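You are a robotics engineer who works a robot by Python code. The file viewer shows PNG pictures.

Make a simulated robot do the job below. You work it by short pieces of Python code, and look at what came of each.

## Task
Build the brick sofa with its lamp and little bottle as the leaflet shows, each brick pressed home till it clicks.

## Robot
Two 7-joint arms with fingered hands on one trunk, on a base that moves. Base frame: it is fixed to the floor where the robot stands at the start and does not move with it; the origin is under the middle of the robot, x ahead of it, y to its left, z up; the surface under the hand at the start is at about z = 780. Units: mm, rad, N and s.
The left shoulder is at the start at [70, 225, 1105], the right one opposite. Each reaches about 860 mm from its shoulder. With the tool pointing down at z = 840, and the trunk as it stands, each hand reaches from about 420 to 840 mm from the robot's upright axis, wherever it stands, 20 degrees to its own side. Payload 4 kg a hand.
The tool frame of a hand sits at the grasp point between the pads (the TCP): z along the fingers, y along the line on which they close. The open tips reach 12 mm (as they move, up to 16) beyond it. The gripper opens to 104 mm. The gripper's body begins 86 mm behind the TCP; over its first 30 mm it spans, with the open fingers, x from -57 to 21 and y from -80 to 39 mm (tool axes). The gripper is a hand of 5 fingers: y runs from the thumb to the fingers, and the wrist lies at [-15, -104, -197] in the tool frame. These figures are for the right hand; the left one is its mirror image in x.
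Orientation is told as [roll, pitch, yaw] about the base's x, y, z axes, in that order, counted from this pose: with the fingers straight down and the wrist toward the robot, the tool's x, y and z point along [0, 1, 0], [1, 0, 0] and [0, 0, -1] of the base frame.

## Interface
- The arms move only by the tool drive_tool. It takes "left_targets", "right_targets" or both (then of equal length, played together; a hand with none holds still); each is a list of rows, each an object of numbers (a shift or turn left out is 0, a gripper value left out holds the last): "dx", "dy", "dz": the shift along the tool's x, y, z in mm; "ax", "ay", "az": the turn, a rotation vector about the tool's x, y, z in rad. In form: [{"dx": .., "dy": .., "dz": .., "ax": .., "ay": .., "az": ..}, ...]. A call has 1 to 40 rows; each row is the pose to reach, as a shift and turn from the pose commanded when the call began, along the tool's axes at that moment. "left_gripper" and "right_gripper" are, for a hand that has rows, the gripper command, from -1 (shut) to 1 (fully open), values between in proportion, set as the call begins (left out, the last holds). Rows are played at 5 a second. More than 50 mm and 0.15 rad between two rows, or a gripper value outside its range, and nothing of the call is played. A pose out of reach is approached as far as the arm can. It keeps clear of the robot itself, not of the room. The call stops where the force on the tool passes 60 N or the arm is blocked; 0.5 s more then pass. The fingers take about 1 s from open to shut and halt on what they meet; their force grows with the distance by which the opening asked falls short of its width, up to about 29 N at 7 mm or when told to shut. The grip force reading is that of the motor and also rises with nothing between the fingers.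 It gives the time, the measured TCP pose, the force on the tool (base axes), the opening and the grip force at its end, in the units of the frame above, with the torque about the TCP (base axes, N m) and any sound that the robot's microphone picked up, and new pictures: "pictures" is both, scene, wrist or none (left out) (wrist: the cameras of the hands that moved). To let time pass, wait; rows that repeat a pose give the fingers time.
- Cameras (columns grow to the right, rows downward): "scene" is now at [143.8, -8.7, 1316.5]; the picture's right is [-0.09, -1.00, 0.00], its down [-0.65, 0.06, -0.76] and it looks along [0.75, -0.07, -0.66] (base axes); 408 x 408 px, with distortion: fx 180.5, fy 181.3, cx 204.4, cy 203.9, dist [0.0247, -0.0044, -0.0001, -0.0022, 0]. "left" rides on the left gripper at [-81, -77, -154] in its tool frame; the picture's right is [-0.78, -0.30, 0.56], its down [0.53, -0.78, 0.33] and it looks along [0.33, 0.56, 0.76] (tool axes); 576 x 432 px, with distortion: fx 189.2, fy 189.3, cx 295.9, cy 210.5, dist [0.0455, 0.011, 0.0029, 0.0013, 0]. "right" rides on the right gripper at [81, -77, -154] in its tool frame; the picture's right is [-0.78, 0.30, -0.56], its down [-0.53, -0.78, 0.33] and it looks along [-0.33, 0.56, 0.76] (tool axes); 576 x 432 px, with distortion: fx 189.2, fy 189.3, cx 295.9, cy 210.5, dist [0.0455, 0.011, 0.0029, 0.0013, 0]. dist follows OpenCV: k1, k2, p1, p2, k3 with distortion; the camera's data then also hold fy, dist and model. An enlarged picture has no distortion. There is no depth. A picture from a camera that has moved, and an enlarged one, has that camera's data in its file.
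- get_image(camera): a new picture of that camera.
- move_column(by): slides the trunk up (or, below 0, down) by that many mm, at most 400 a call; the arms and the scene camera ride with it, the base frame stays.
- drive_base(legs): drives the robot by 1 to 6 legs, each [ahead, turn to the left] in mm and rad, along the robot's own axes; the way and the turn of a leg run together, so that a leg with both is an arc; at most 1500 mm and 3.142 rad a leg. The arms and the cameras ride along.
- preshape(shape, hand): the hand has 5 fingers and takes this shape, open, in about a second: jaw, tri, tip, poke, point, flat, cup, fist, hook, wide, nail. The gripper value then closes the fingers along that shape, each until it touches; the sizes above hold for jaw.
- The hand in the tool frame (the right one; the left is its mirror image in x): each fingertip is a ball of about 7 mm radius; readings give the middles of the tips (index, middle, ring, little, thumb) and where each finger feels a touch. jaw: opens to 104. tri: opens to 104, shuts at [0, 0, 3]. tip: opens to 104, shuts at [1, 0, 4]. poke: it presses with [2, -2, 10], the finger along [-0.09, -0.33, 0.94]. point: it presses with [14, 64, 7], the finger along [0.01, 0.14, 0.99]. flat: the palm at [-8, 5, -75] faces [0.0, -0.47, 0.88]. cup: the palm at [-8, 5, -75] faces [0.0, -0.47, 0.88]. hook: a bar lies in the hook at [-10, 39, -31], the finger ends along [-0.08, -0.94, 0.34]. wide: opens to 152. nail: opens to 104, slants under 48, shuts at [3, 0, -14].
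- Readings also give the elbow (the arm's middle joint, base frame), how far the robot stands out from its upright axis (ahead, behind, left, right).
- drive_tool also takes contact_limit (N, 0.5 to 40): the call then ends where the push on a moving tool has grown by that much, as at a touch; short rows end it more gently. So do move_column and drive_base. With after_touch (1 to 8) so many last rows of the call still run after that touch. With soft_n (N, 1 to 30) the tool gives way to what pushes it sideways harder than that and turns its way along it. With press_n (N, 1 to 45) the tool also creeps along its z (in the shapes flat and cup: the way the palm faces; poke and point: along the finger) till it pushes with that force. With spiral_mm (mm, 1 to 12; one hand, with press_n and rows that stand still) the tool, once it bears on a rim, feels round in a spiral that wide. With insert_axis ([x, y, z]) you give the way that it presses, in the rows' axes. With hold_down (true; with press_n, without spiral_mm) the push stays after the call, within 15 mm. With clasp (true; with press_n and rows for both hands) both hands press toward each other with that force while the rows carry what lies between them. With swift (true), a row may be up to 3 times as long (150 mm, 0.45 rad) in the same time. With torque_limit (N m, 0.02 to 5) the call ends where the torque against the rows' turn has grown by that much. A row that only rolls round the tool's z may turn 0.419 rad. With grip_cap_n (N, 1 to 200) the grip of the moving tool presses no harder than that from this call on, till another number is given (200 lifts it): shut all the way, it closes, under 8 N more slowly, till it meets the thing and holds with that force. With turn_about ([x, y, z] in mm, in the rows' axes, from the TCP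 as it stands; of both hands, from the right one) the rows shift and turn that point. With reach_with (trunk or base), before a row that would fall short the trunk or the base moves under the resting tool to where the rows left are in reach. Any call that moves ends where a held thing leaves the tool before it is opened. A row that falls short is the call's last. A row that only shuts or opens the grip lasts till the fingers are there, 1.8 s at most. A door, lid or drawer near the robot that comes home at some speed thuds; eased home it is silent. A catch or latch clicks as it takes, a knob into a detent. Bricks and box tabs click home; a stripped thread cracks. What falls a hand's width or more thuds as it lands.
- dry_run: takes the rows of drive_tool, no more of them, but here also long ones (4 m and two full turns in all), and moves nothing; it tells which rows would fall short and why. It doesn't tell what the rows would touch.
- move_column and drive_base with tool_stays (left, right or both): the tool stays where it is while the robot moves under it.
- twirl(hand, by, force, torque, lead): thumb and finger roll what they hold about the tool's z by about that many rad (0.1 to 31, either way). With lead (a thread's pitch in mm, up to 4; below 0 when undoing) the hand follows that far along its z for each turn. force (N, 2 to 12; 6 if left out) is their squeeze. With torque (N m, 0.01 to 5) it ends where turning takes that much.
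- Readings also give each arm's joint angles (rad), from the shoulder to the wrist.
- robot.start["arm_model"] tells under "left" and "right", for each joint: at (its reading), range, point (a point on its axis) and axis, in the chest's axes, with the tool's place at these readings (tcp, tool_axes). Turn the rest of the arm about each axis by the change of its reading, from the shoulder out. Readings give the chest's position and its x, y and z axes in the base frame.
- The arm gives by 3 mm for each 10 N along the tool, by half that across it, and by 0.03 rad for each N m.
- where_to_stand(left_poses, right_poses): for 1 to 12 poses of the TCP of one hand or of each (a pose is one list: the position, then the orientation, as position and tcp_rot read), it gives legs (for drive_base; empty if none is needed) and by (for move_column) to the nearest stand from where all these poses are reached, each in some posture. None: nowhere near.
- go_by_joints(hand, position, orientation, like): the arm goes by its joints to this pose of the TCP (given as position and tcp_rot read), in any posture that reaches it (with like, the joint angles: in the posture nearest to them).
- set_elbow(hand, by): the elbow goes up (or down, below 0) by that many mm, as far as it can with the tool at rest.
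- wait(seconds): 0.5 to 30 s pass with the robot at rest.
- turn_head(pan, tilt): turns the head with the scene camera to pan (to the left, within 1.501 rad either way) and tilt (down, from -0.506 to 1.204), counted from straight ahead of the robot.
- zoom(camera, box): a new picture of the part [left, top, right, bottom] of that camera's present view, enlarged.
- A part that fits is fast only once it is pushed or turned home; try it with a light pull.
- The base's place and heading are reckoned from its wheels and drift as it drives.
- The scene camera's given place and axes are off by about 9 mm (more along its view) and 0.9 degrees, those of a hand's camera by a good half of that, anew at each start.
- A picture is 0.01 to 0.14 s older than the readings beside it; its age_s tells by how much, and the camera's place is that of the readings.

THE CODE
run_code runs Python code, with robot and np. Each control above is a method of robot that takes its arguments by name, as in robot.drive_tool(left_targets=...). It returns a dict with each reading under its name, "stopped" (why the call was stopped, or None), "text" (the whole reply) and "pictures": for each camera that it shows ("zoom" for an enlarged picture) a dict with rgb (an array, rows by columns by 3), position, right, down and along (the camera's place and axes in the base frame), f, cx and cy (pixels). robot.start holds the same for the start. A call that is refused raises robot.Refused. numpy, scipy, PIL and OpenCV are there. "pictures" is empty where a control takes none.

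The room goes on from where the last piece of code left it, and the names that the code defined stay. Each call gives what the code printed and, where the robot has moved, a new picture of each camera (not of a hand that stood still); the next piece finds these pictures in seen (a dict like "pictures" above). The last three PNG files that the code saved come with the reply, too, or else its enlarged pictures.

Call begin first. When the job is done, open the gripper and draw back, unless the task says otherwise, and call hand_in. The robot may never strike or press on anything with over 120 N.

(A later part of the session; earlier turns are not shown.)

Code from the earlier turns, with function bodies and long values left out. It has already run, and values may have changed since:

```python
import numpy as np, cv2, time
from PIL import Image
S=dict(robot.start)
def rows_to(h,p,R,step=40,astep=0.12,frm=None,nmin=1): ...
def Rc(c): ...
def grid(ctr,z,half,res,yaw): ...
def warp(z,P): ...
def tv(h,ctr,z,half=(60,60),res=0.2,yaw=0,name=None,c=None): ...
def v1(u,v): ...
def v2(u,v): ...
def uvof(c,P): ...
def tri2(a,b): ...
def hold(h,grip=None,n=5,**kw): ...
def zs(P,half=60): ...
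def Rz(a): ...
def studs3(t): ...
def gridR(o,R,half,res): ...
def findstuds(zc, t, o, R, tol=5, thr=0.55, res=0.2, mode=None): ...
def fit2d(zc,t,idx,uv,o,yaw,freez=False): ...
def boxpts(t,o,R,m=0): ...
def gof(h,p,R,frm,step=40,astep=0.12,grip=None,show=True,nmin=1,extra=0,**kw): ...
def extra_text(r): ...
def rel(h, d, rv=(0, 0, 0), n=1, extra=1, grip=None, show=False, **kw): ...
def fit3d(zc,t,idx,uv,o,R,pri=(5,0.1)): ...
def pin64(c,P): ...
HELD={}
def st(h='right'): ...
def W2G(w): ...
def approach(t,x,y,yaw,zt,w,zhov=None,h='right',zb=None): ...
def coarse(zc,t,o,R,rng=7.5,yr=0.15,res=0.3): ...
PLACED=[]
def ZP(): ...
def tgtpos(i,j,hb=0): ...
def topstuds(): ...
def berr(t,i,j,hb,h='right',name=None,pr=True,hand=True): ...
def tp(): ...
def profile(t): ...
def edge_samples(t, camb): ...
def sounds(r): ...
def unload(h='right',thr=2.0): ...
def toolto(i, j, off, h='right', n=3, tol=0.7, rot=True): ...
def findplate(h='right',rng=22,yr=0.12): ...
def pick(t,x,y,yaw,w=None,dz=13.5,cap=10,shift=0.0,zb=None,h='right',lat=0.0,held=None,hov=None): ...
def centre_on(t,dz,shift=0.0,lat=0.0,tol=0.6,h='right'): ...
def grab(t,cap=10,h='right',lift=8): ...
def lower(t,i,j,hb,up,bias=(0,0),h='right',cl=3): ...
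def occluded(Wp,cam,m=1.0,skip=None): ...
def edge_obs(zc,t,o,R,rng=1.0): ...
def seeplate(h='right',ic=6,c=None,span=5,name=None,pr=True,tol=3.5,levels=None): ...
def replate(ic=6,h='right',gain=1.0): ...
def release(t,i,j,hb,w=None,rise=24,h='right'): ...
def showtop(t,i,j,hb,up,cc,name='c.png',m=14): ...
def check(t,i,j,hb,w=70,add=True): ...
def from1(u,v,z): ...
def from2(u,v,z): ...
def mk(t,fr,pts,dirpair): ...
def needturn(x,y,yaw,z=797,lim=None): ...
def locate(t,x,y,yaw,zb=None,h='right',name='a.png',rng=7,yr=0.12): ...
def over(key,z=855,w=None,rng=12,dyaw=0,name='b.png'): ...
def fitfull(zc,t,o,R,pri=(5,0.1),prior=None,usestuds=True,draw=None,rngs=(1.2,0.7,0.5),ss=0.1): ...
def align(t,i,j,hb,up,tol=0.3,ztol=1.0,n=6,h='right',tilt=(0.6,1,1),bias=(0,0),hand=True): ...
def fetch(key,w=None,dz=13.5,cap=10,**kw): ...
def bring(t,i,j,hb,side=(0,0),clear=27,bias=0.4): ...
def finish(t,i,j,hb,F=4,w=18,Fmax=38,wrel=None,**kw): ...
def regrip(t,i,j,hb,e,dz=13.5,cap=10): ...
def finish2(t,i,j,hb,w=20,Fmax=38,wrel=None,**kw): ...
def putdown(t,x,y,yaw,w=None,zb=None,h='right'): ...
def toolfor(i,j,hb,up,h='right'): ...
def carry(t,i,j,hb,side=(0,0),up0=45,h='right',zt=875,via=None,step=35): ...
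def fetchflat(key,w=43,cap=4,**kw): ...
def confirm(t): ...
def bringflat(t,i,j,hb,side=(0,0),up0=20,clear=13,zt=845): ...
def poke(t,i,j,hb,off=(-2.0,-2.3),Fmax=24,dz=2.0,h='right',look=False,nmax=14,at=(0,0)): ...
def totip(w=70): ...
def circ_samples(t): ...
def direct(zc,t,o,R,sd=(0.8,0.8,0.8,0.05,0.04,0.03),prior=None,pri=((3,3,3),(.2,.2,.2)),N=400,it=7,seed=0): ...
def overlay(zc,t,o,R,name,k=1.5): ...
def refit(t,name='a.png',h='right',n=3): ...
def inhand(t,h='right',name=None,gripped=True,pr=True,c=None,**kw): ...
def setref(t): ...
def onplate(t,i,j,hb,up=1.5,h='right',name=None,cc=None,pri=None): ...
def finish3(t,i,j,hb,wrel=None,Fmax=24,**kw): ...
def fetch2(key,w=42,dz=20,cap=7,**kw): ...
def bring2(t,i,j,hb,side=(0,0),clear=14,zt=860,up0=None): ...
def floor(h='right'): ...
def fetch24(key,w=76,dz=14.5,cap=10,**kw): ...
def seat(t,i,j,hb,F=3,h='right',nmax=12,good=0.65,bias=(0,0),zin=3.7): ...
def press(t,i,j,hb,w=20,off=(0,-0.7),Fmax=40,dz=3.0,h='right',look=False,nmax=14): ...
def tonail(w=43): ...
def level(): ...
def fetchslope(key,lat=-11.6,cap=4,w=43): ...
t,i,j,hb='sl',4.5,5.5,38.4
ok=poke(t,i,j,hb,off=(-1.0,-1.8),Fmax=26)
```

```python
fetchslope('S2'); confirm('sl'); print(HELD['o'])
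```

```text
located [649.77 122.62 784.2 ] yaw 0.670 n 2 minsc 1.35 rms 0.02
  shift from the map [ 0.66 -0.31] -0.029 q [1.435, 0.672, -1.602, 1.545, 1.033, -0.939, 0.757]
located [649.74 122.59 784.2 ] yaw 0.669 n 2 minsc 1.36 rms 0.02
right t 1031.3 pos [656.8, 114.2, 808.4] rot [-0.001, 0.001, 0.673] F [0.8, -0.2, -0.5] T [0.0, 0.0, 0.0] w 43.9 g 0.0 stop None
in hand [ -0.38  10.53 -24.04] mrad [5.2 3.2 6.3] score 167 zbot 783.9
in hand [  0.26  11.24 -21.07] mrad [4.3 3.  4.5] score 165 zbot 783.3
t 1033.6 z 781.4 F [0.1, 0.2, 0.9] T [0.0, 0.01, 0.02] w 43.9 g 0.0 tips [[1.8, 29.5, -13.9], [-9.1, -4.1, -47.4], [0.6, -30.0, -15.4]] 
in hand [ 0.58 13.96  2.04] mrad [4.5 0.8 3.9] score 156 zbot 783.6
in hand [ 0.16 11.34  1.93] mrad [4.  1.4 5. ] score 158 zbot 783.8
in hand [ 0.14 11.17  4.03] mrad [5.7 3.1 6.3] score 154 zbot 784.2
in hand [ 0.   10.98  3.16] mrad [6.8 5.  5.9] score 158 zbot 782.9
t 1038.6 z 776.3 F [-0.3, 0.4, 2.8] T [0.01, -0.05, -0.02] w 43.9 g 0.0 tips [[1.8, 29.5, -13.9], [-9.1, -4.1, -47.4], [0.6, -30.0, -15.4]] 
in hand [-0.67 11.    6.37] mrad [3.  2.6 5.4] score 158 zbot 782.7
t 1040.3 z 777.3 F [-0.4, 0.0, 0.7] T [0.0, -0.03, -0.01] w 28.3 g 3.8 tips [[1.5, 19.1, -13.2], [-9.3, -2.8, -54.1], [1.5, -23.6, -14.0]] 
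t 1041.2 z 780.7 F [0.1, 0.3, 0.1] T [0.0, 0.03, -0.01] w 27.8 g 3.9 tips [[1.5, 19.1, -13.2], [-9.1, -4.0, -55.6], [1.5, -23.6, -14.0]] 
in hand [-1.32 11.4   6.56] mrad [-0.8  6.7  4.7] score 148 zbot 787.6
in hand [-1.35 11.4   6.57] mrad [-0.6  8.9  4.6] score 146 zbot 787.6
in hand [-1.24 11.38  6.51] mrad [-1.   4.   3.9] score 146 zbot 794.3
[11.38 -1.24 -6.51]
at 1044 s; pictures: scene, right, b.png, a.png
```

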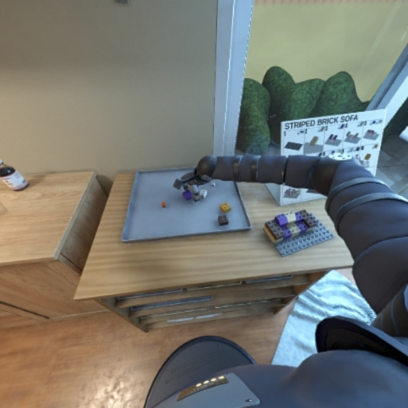

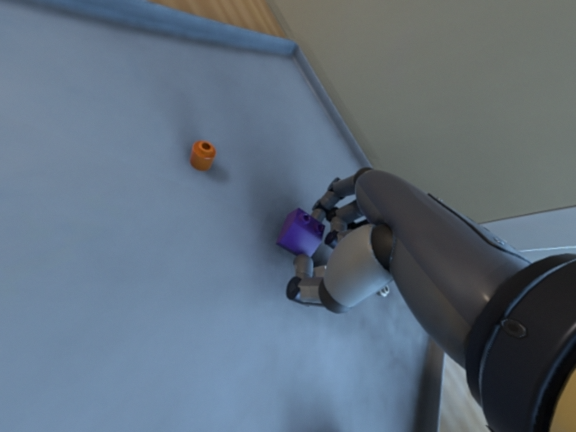

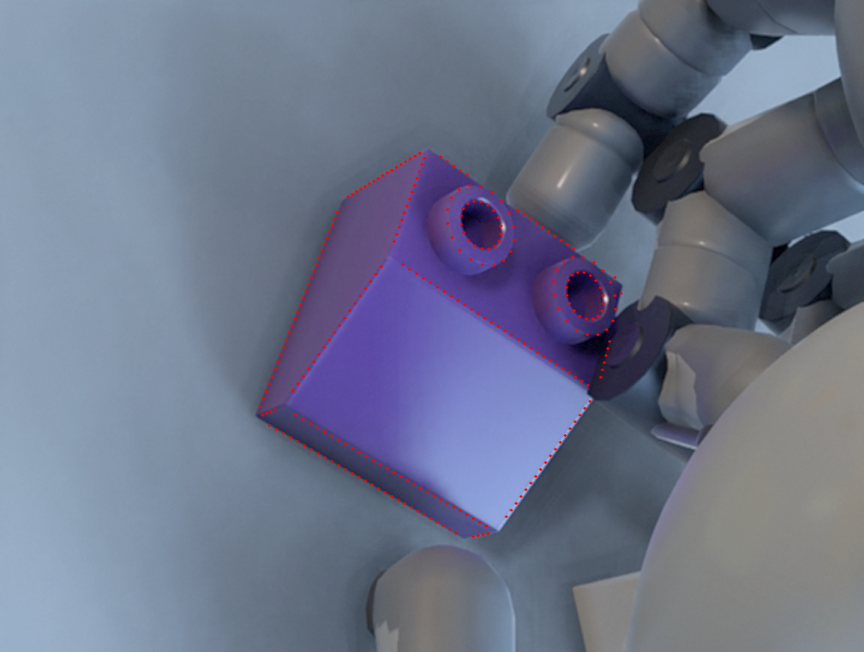

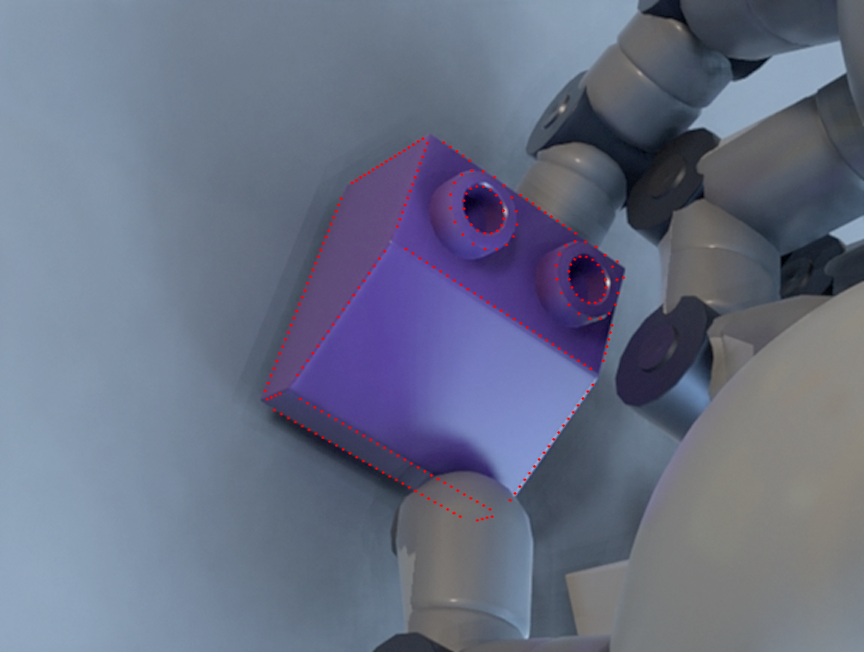

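```python
t,i,j,hb='sl',6.5,5.5,38.4
s=np.array([0,-1.]); carry(t,i,j,hb,s*3,up0=36,zt=872,step=16); setref(t); print(S['right_joint angles'])
align(t,i,j,hb,26,tol=0.9,ztol=1.5,bias=s*2.2,hand=False,tilt=(1,0.7,1),n=3)
lower(t,i,j,hb,7.5,s*2.0,cl=2)
e,rv,cc=align(t,i,j,hb,5.6,tol=0.5,bias=s*0.5,n=3,tilt=(0.6,0.6,0.8)); st()
e,rv,cc=berr(t,i,j,hb,name='b.png')
```

```text
plate now 504.5 -274.2 yaw 0.4002 (dz -0.0, n 60)
t 1052.7 z 853.7 F [-0.1, 0.1, -0.2] T [0.01, 0.01, 0.02] w 27.8 g 3.8 tips [[1.5, 19.1, -13.2], [-9.1, -4.0, -55.6], [1.5, -23.6, -14.0]] 
refit [-1.19 11.29  6.18] mrad [ 0.5 14.3  7.6] score 164.5
refit [-1.19 11.29  6.18] mrad [ 0.5 14.3  7.6] score 164.5
[1.375, 1.866, -1.679, 2.117, 1.187, -0.677, 0.436]
  brick-target (fwd,left,up) [-1.25 -3.56 34.71] mrad [-7.5  7.9  2.9] | tool [ 550.14 -279.78  853.36]
  brick-target (fwd,left,up) [ 0.39 -2.   26.03] mrad [0.6 5.3 3.2] | tool [ 551.04 -277.65  844.6 ]
  brick-target (fwd,left,up) [ 0.39 -1.96 25.98] mrad [ 2.   6.8 -0. ] | tool [ 551.04 -277.65  844.6 ]
t 1054.8 z 824.6 F [1.0, -0.2, 0.5] T [-0.05, 0.0, 0.05] w 27.8 g 4.1 tips [[1.5, 19.1, -13.2], [-9.1, -4.0, -55.6], [1.5, -23.6, -14.0]] 
  brick-target (fwd,left,up) [ 0.6  -1.31  5.68] mrad [ 3.5  7.2 -0.5] | tool [ 550.98 -276.98  824.34]
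  brick-target (fwd,left,up) [ 0.76 -1.16  6.07] mrad [2.8 5.5 0. ] | tool [ 551.08 -276.8   824.69]
  brick-target (fwd,left,up) [-0.05 -0.8   6.79] mrad [2.8 6.6 0. ] | tool [ 550.17 -276.76  825.47]
  brick-target (fwd,left,up) [-1.06 -0.44  4.68] mrad [2.6 5.7 0.1] | tool [ 549.08 -276.83  823.36]
t 1057.0 z 823.9 F [-0.1, 0.0, 0.6] T [0.0, -0.02, -0.05] w 27.8 g 4.2 tips [[1.5, 19.1, -13.2], [-9.1, -4.0, -55.6], [1.5, -23.6, -14.0]] 
in hand [-1.17 11.35  6.05] mrad [ 1.3 16.2  3.6] score 124 zbot 830.0
plate: n 54 med 0.043 tool corr [ 0.7   0.09 -0.6 ] [ 0.71 -1.11 -1.3 ]
  brick-target (fwd,left,up) [-1.09 -0.43  4.7 ] mrad [ 2.3  6.8 -1.3] | tool [ 549.08 -276.83  823.36]
at 1057 s; pictures: scene, right, a.png, b.png
```

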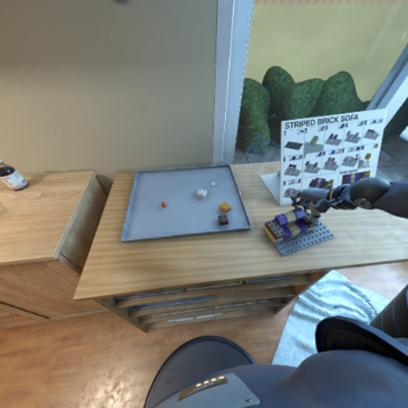

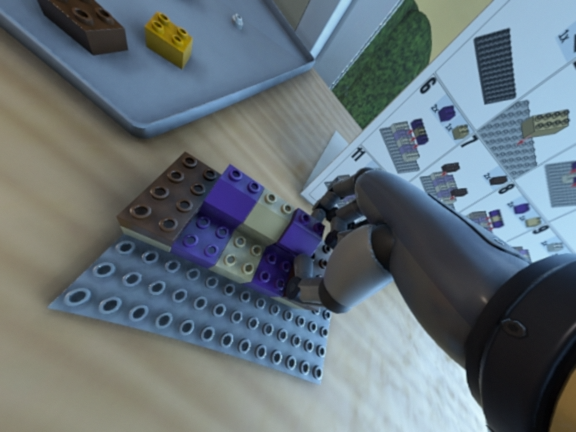

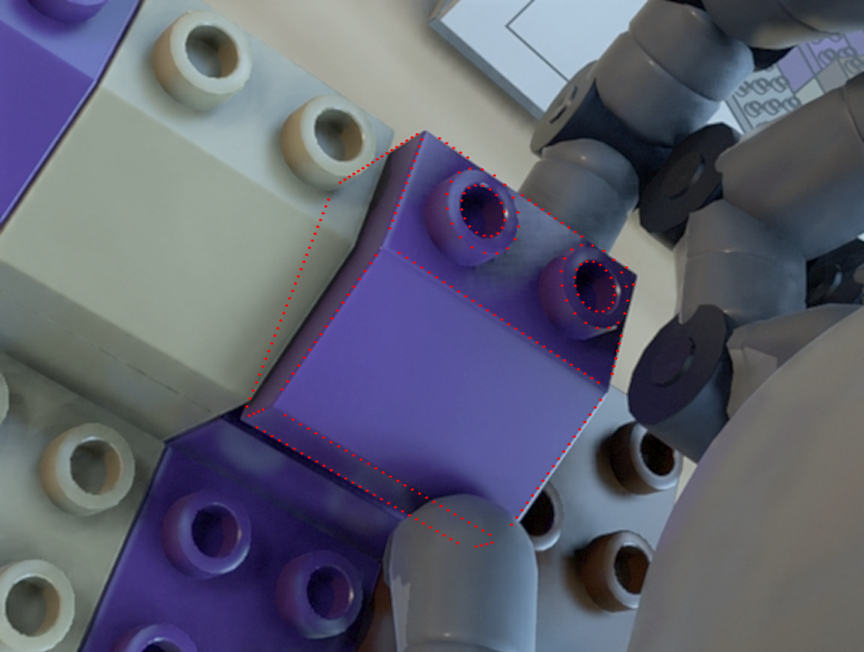

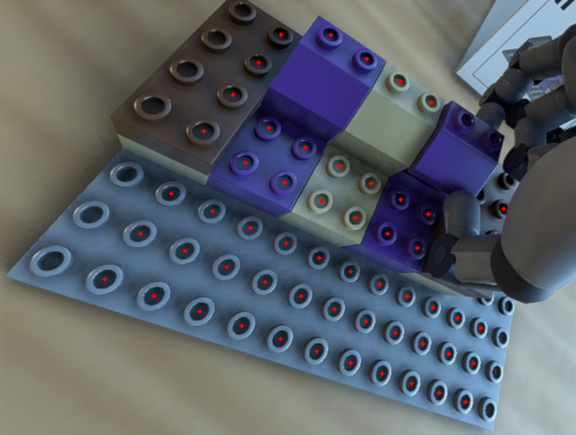

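```python
e,rv,cc=seat(t,i,j,hb,F=1.6,bias=np.array([0.2,-0.25])); st(); inhand(t,name='a.png')
```

```text
brick-target (fwd,left,up) [-1.1  -0.42  4.7 ] mrad [ 2.6  6.7 -1.2] | tool [ 549.09 -276.83  823.35]
  F [ 0.25 -0.77 -0.37]   brick-target (fwd,left,up) [-0.63  0.24  5.17] mrad [-1.   7.1  2.7] | tool [ 549.27 -275.98  823.87]
  F [ 0.21  0.24 -0.22]   brick-target (fwd,left,up) [ 0.45 -0.3   4.07] mrad [-2.  6.  3.] | tool [ 550.4  -276.05  822.83]
  F [-0.08 -0.24  0.1 ]   brick-target (fwd,left,up) [ 0.19 -0.75  3.06] mrad [-14.8  15.2  -3.3] | tool [ 550.27 -276.03  821.7 ]
  F [ 0.06 -0.35  1.01]   brick-target (fwd,left,up) [ 0.46 -1.13  2.23] mrad [12.  18.7 -3.4] | tool [ 550.29 -276.13  820.65]
  F [ 0.28 -0.64  2.49]   brick-target (fwd,left,up) [ 0.48 -1.22  2.14] mrad [18.1 20.5 -6.7] | tool [ 550.23 -276.16  820.42]
t 1061.1 z 820.4 F [0.5, -0.7, 2.8] T [0.0, -0.01, -0.03] w 27.9 g 4.2 tips [[1.5, 19.7, -14.1], [-9.1, -4.0, -55.6], [1.5, -23.6, -14.0]] 
in hand [-0.88 10.39  6.43] mrad [17.3 29.7 -1.6] score 120 zbot 827.1
at 1061 s; pictures: scene, right, b.png, a.png
```

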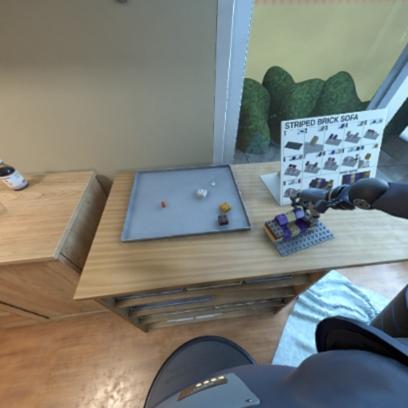

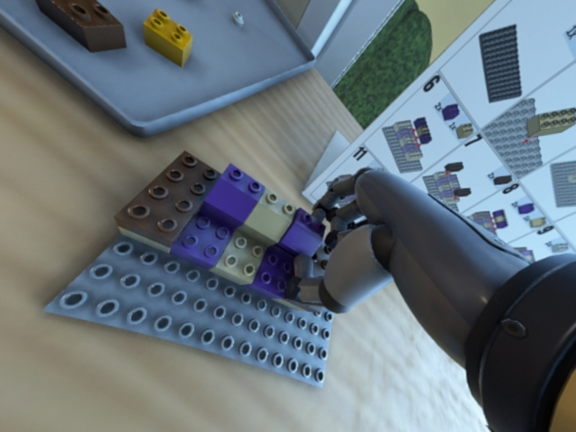

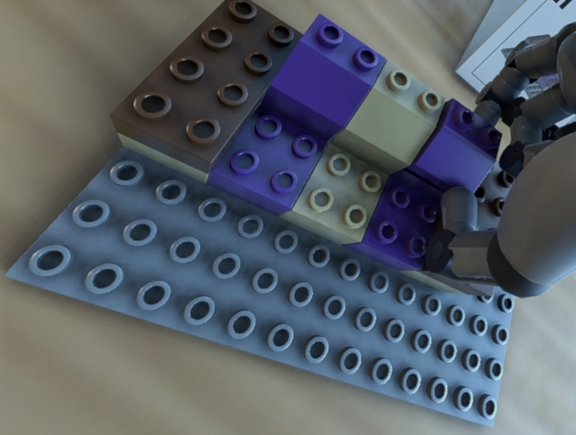

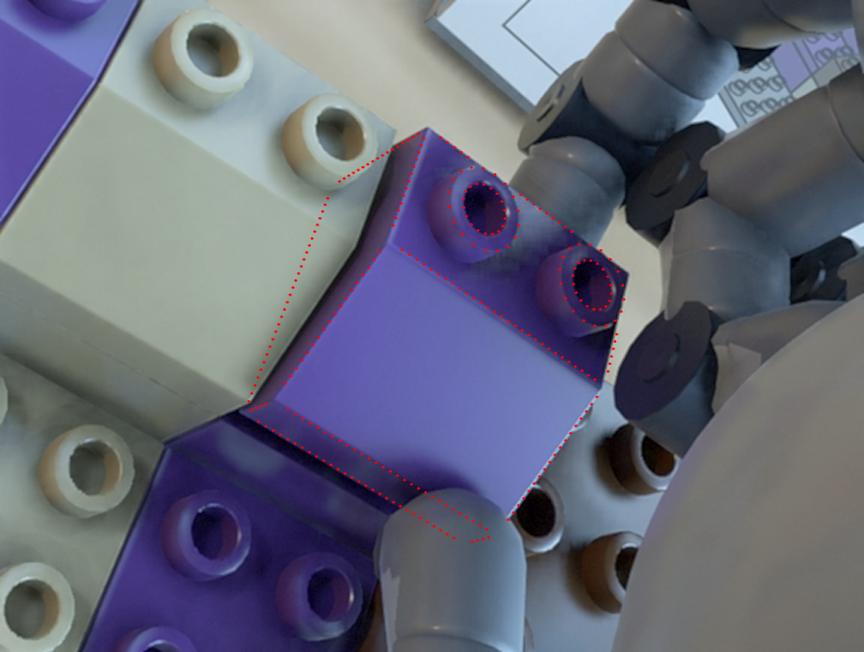

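```python
e,rv,cc=release(t,i,j,hb,w=41)
```

```text
t 1062.6 z 818.1 F [0.5, -0.5, 0.9] T [-0.01, -0.01, 0.02] w 40.9 g 0.1 tips [[1.4, 27.3, -14.0], [-9.2, -4.0, -46.9], [0.7, -28.5, -15.5]] 
  on plate (fwd,left,up) [ 0.38 -1.01  2.03] mrad [20.  23.4 -5.9] score 137
at 1064 s; pictures: scene, right, a.png
```

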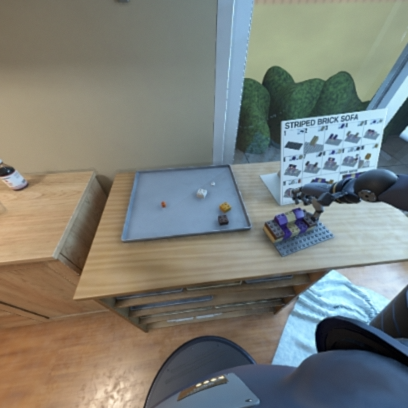

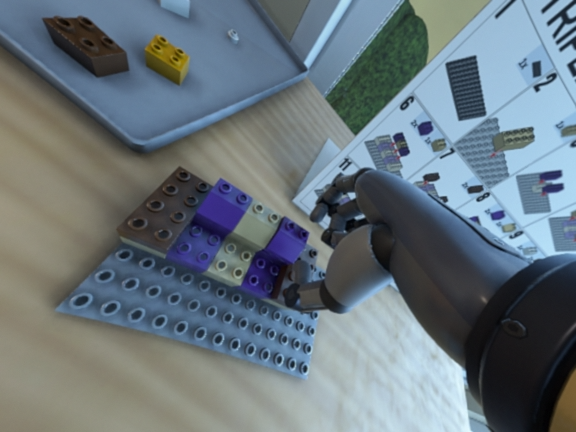

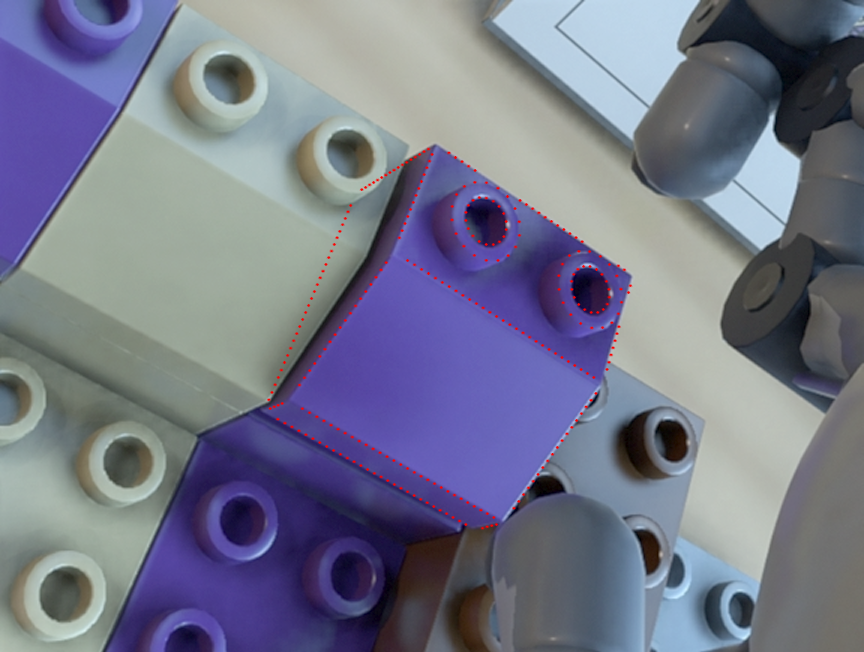

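```python
ok=poke(t,i,j,hb,off=(-1.0,-1.8),Fmax=24); totip(); e,rv,cc=check(t,i,j,hb); print(ok)
if ok: PLACED.append((t,i,j,hb))
```

```text
tool err [-0.15 -0.26 -0.74]
  F [ 0.16 -0.33  3.64] T [0.02, 0.01, 0.0] tip [1.2, 0.5, 2.5] 
  F [ 0.58 -0.81  5.78] T [0.01, 0.01, 0.0] tip [2.9, -0.3, 3.4] 
  F [0.22 0.18 7.55] T [0.06, 0.02, 0.01] tip [2.2, 1.4, 3.1] 
  F [ 1.75 -0.21 11.19] T [0.07, -0.05, -0.01] tip [2.2, 1.4, 3.1] 
   SOUND: ['heard: click']
  F [ 0.36 -0.57 10.57] T [0.05, -0.01, 0.0] tip [1.8, -0.5, 2.6] 
CLICK
plate now 504.3 -272.9 yaw 0.4053 (dz -0.2, n 55)
  on plate (fwd,left,up) [ 0.61 -0.97 -1.46] mrad [-13.3   6.5  -6.7] score 105
True
at 1077 s; pictures: scene, right, a.png
```

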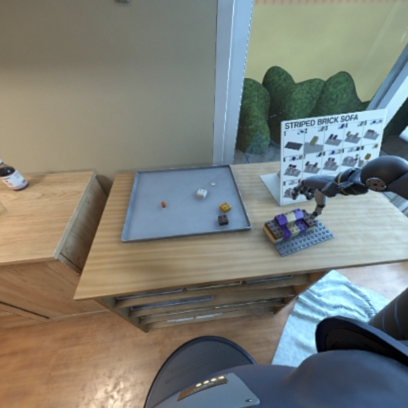

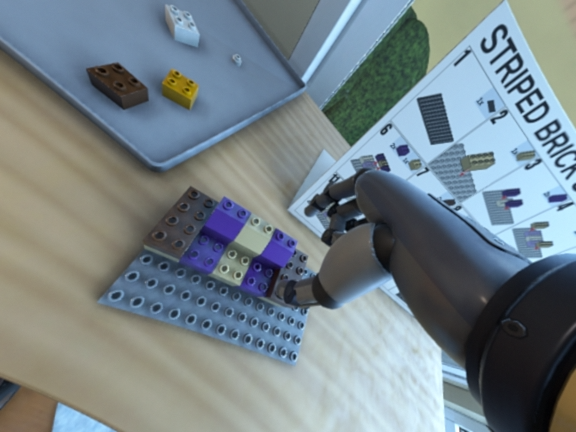

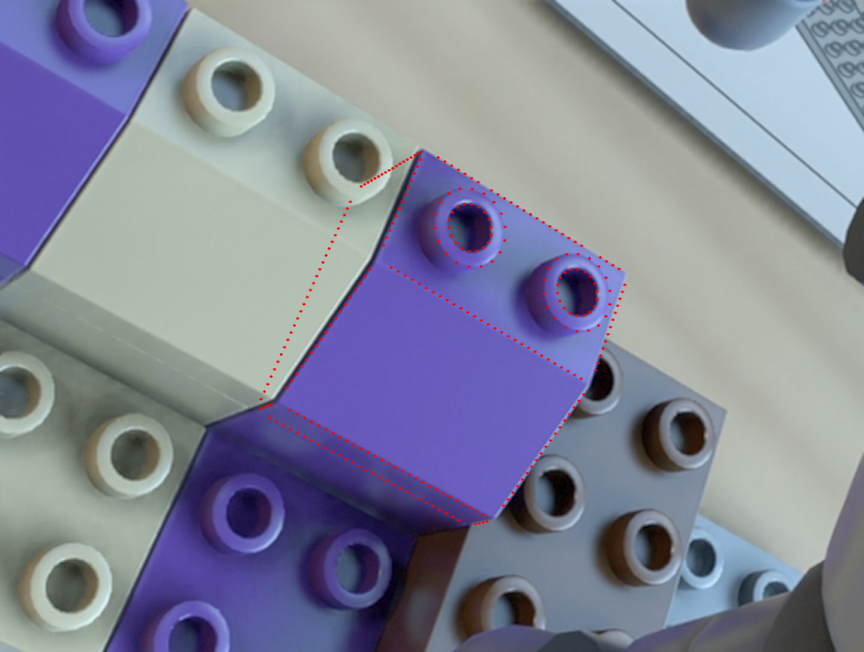

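```python
fetch2('B22',w=42,dz=16,cap=7); print(HELD['o'])
```

```text
located [538.14 -18.64 784.2 ] yaw 0.253 n 4 minsc 0.86 rms 0.15
  shift from the map [ 0.54 -2.62] -0.030 q [1.37, 1.07, -1.614, 2.22, 0.723, -1.314, 1.417]
located [538.15 -18.6  784.2 ] yaw 0.249 n 4 minsc 0.83 rms 0.17
located [538.01 -17.14 784.2 ] yaw 0.257 n 4 minsc 0.88 rms 0.13
located [537.44 -16.98 784.2 ] yaw 0.257 n 4 minsc 0.87 rms 0.17
right t 1085.0 pos [538.9, -19.8, 799.5] rot [-0.004, 0.0, 0.267] F [0.0, 0.1, -1.0] T [0.0, 0.02, 0.04] w 41.8 g 0.2 stop None
in hand [ -0.54   2.08 -16.51] mrad [  7.1   4.5 -13.5] score 185 zbot 782.9
in hand [ -0.95   0.31 -15.53] mrad [  8.    6.7 -13.7] score 188 zbot 783.6
t 1087.4 z 799.4 F [-0.5, 0.3, 0.5] T [0.01, 0.0, 0.02] w 27.3 g 6.8 tips [[0.1, 18.6, 4.1], [-8.9, -4.1, -55.0], [-0.2, -23.0, 3.6]] 
in hand [ -1.2    0.18 -15.33] mrad [ 28.1 -22.9 -10.6] score 165 zbot 783.9
t 1088.4 z 807.0 F [0.5, 0.4, 0.4] T [0.03, -0.01, 0.02] w 27.2 g 6.4 tips [[0.1, 18.6, 4.1], [-8.9, -3.0, -59.2], [-0.2, -23.0, 3.6]] 
in hand [ -1.15  -0.19 -15.43] mrad [ 23.8 -21.6   2.9] score 161 zbot 791.8
in hand [ -1.33  -0.09 -15.18] mrad [ 24.1 -17.6   2.9] score 161 zbot 791.9
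[-0.09 -1.33 15.18]
at 1090 s; pictures: scene, right, b.png, a.png
```

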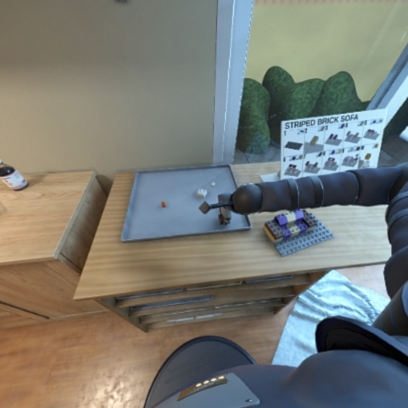

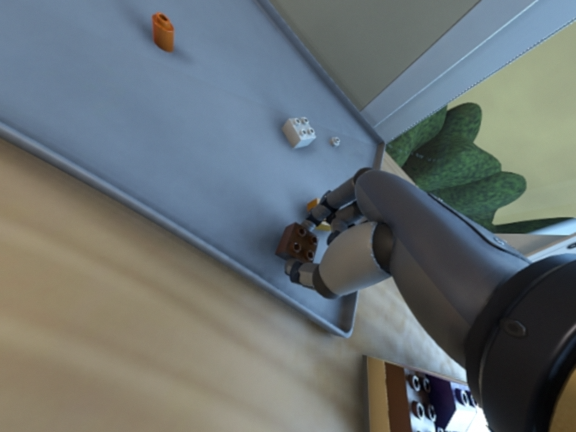

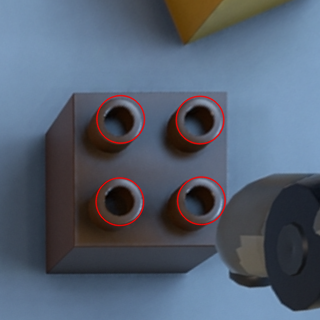

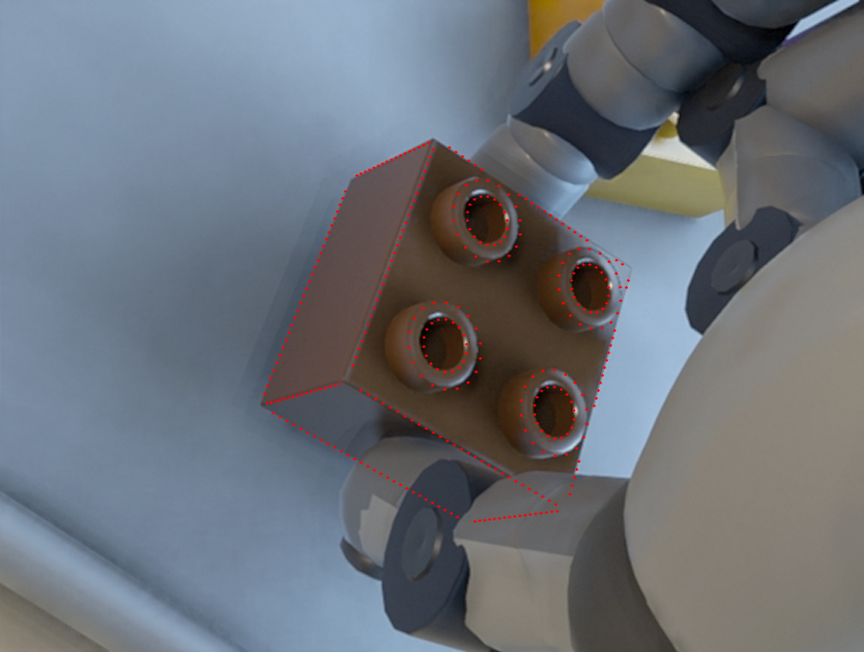

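```python
rel('right',[0,0,60],n=3)
z=robot.zoom(camera='scene',box=[325,130,393,198]); Image.fromarray(z['pictures']['zoom']['rgb']).resize((1000,1000),Image.LANCZOS).save('a.png')
print(robot.dry_run(right_targets=rows_to('right',*toolfor(11.5,5.5,0,3),150,0.4))['text'])
import glob; print(sorted(glob.glob('*.png')))
```

```text
every row is in reach
right fingertips at the last pose, as now bent (base frame): [[594.0, -329.0, 799.0], [577.0, -344.0, 862.0], [582.0, -359.0, 869.0], [586.0, -370.0, 875.0], [555.0, -345.0, 800.0]]
['a.png', 'b.png', 'c.png']
at 1091 s; pictures: scene, right, a.png
```

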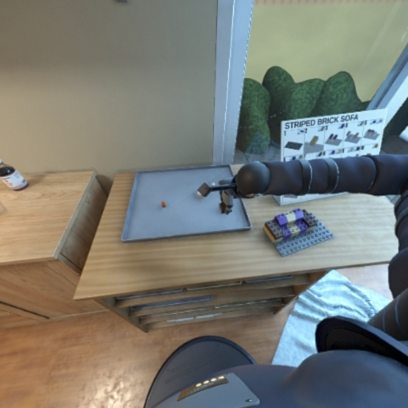

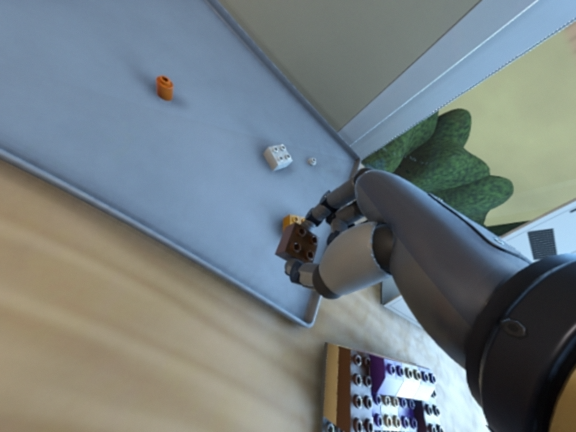

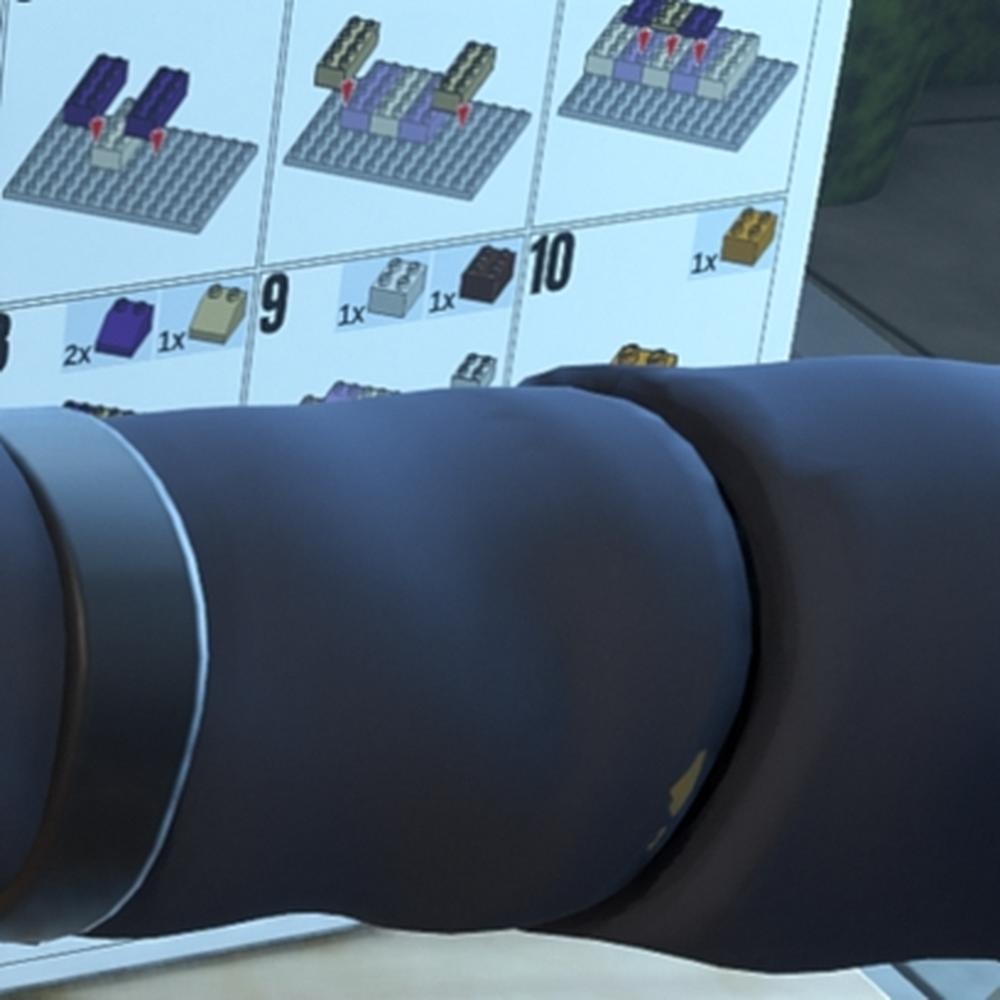

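```python
t,i,j,hb='22',11.5,5.5,0
carry(t,i,j,hb,(0,0),up0=30,zt=888,step=25); setref(t); print(S['right_joint angles'],S['right_elbow'])
e,rv,cc=berr(t,i,j,hb,name='b.png')
z=robot.zoom(camera='scene',box=[320,140,388,208]); Image.fromarray(z['pictures']['zoom']['rgb']).resize((1000,1000),Image.LANCZOS).save('c.png')
```

```text
plate now 504.1 -272.9 yaw 0.4048 (dz 0.3, n 30)
t 1096.4 z 833.5 F [0.1, -0.1, 0.4] T [0.03, -0.02, -0.01] w 27.2 g 6.6 tips [[-0.3, 19.9, 4.1], [-8.2, -1.4, -58.7], [0.5, -22.5, 1.5]] 
refit [ -0.44  -0.66 -14.95] mrad [-9.1 13.9 -1.2] score 180.0
refit [ -0.43  -0.66 -14.96] mrad [-9.2 13.9 -1.2] score 180.0
[1.304, 1.848, -1.658, 1.904, 1.431, -0.597, 0.122] [219.5, -503.4, 1140.6]
in hand [ -0.31  -0.69 -15.19] mrad [12.8 14.8 -1.3] score 177 zbot 817.9
plate: n 30 med 0.042 tool corr [-0.02 -0.03 -0.33] [0.61 0.07 0.01]
  brick-target (fwd,left,up) [ 0.34 -0.82 31.22] mrad [-6.8 31.6 -2.3] | tool [ 576.34 -337.51  832.7 ]
at 1096 s; pictures: scene, right, a.png, b.png, c.png
```

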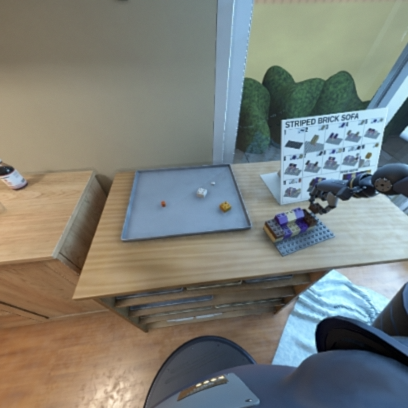

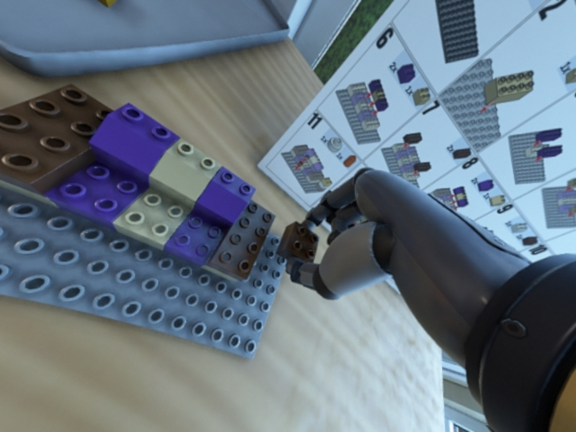

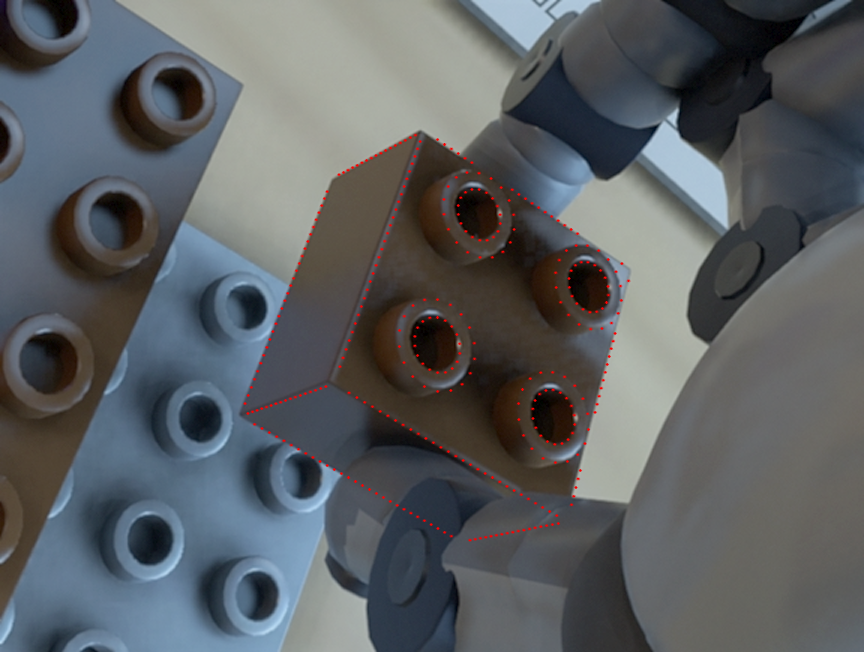

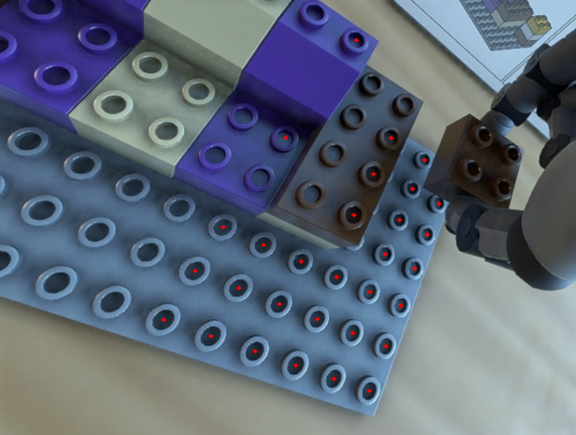

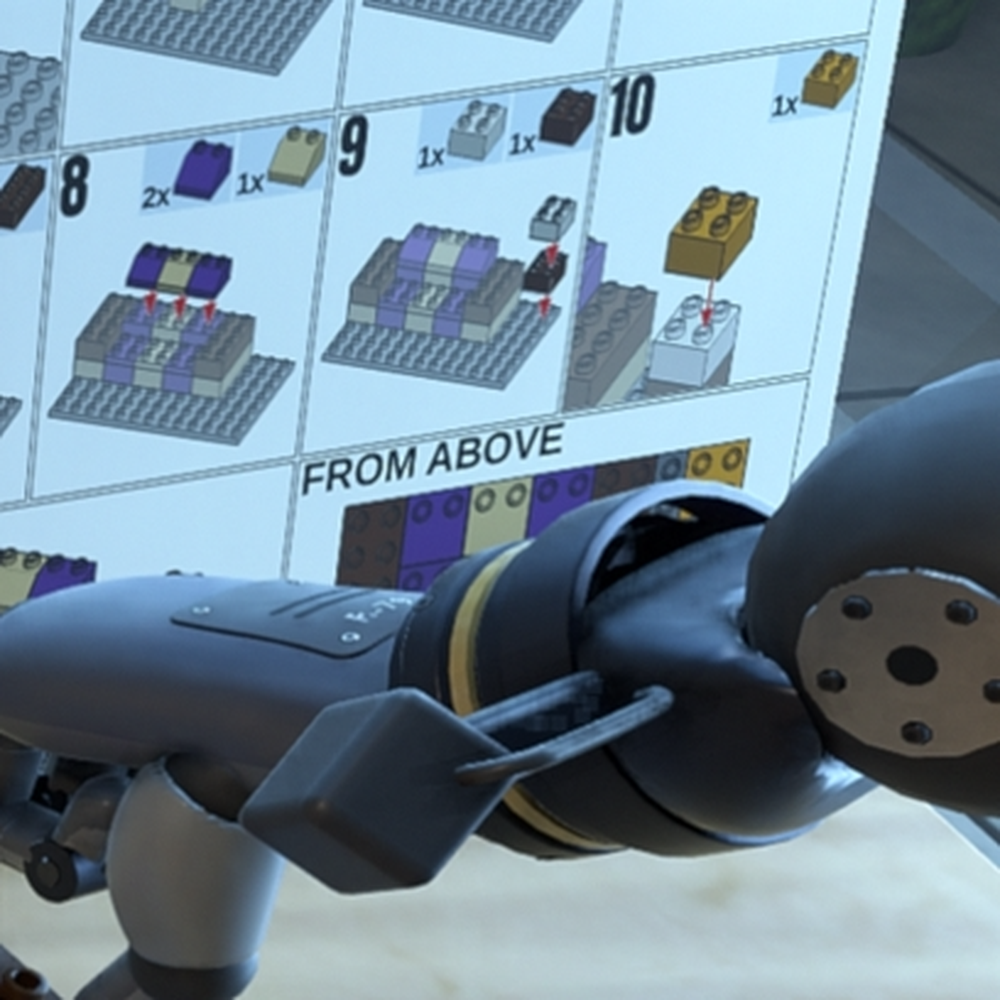

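```python
s=np.zeros(2)
align(t,i,j,hb,14,tol=0.9,ztol=1.5,hand=True,tilt=(0.8,0.8,1),n=3)
lower(t,i,j,hb,7.5,cl=2)
e,rv,cc=align(t,i,j,hb,5.6,tol=0.5,n=3,tilt=(0.6,0.6,0.8)); st()
e,rv,cc=berr(t,i,j,hb,name='b.png')
```

```text
brick-target (fwd,left,up) [ 0.36 -0.82 31.2 ] mrad [-6.5 31.3 -1.9] | tool [ 576.34 -337.51  832.68]
  brick-target (fwd,left,up) [-0.83 -0.82 15.29] mrad [-6.7  9.4 -3.5] | tool [ 575.07 -338.14  816.67]
  brick-target (fwd,left,up) [-0.82 -0.81 15.29] mrad [-6.3  9.  -2.9] | tool [ 575.07 -338.14  816.67]
t 1098.4 z 807.7 F [-0.9, 0.0, 0.0] T [-0.04, -0.02, -0.01] w 27.2 g 7.1 tips [[-0.3, 19.9, 4.1], [-8.2, -1.4, -58.7], [0.5, -22.5, 1.5]] 
  brick-target (fwd,left,up) [-0.09  0.97  6.24] mrad [-41.8   7.8 -12.7] | tool [ 575.11 -336.16  807.33]
  brick-target (fwd,left,up) [ 0.85 -0.63  6.07] mrad [-0.   9.8  0.6] | tool [ 576.79 -337.68  807.25]
  brick-target (fwd,left,up) [ 0.26 -0.24  6.06] mrad [-1.   6.8  1.5] | tool [ 575.95 -337.54  807.36]
t 1100.0 z 808.6 F [1.0, 0.8, -0.8] T [0.0, -0.01, 0.02] w 27.2 g 7.5 tips [[-0.3, 19.9, 4.1], [-8.2, -1.4, -58.7], [0.5, -22.5, 1.5]] 
in hand [ -0.54  -0.48 -14.9 ] mrad [ -0.6  19.5 -12.7] score 176 zbot 793.0
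plate: n 25 med 0.032 tool corr [ 0.13  0.03 -0.61] [-1.73 -0.54 -0.49]
  brick-target (fwd,left,up) [ 0.18 -0.19  6.12] mrad [-0.4  8.1  0.9] | tool [ 575.96 -337.54  807.33]
at 1100 s; pictures: scene, right, a.png, b.png
```

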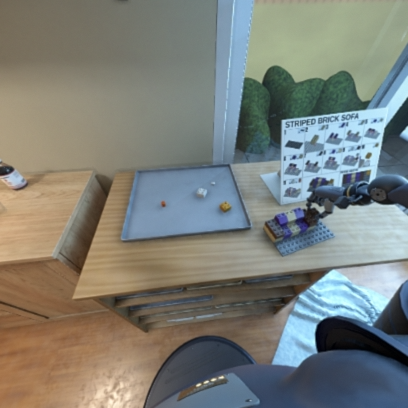

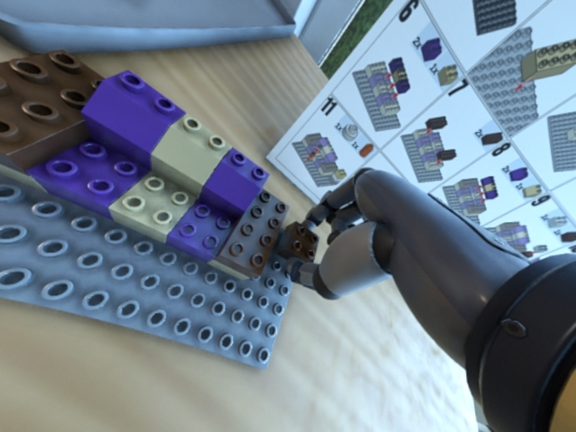

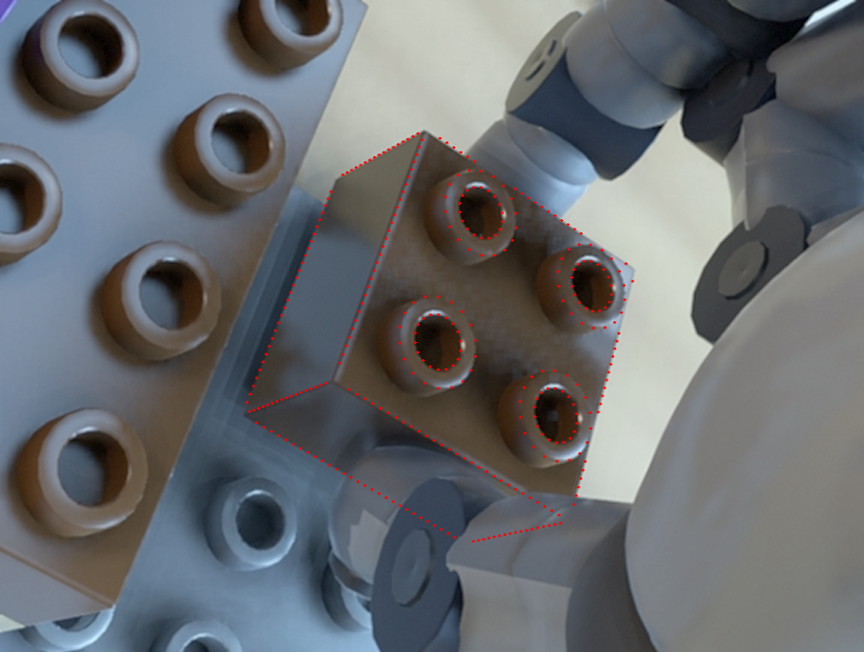

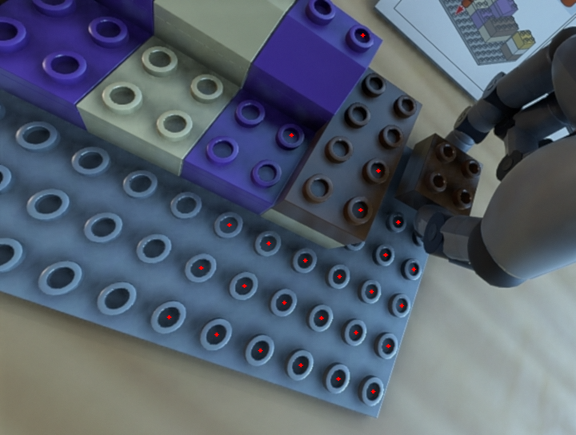

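```python
e,rv,cc=seat(t,i,j,hb,F=2.5); st(); inhand(t,name='a.png')
```

```text
brick-target (fwd,left,up) [ 0.18 -0.19  6.11] mrad [-0.4  8.5  0.9] | tool [ 575.96 -337.54  807.33]
  F [-0.15  0.1  -0.1 ]   brick-target (fwd,left,up) [ 0.12 -0.3   4.87] mrad [1.2 7.7 1.4] | tool [ 575.92 -337.68  806.12]
  F [0.31 0.42 0.18]   brick-target (fwd,left,up) [0.46 0.34 4.08] mrad [1.6 8.6 2.7] | tool [ 576.01 -336.96  805.29]
  F [-0.15 -0.01  0.54]   brick-target (fwd,left,up) [ 0.28 -0.25  3.36] mrad [-22.6   6.5  -0.4] | tool [ 576.01 -337.34  804.45]
  F [ 0.81 -0.21  1.54]   brick-target (fwd,left,up) [ 0.34 -0.29  2.41] mrad [ 2.8  0.6 -0.4] | tool [ 576.15 -337.42  803.51]
  F [ 1.28 -0.72  3.32]   brick-target (fwd,left,up) [ 0.49 -0.42  2.14] mrad [ 4.5 -1.5  0.7] | tool [ 576.27 -337.43  803.15]
t 1103.5 z 803.1 F [1.4, -0.2, 3.0] T [0.02, 0.01, -0.02] w 28.9 g 7.2 tips [[0.0, 18.9, 3.8], [-8.2, -1.4, -58.7], [0.5, -22.5, 1.5]] 
in hand [ -0.56  -0.68 -14.64] mrad [ 3.7  8.8 -9.8] score 170 zbot 788.2
at 1104 s; pictures: scene, right, b.png, a.png
```

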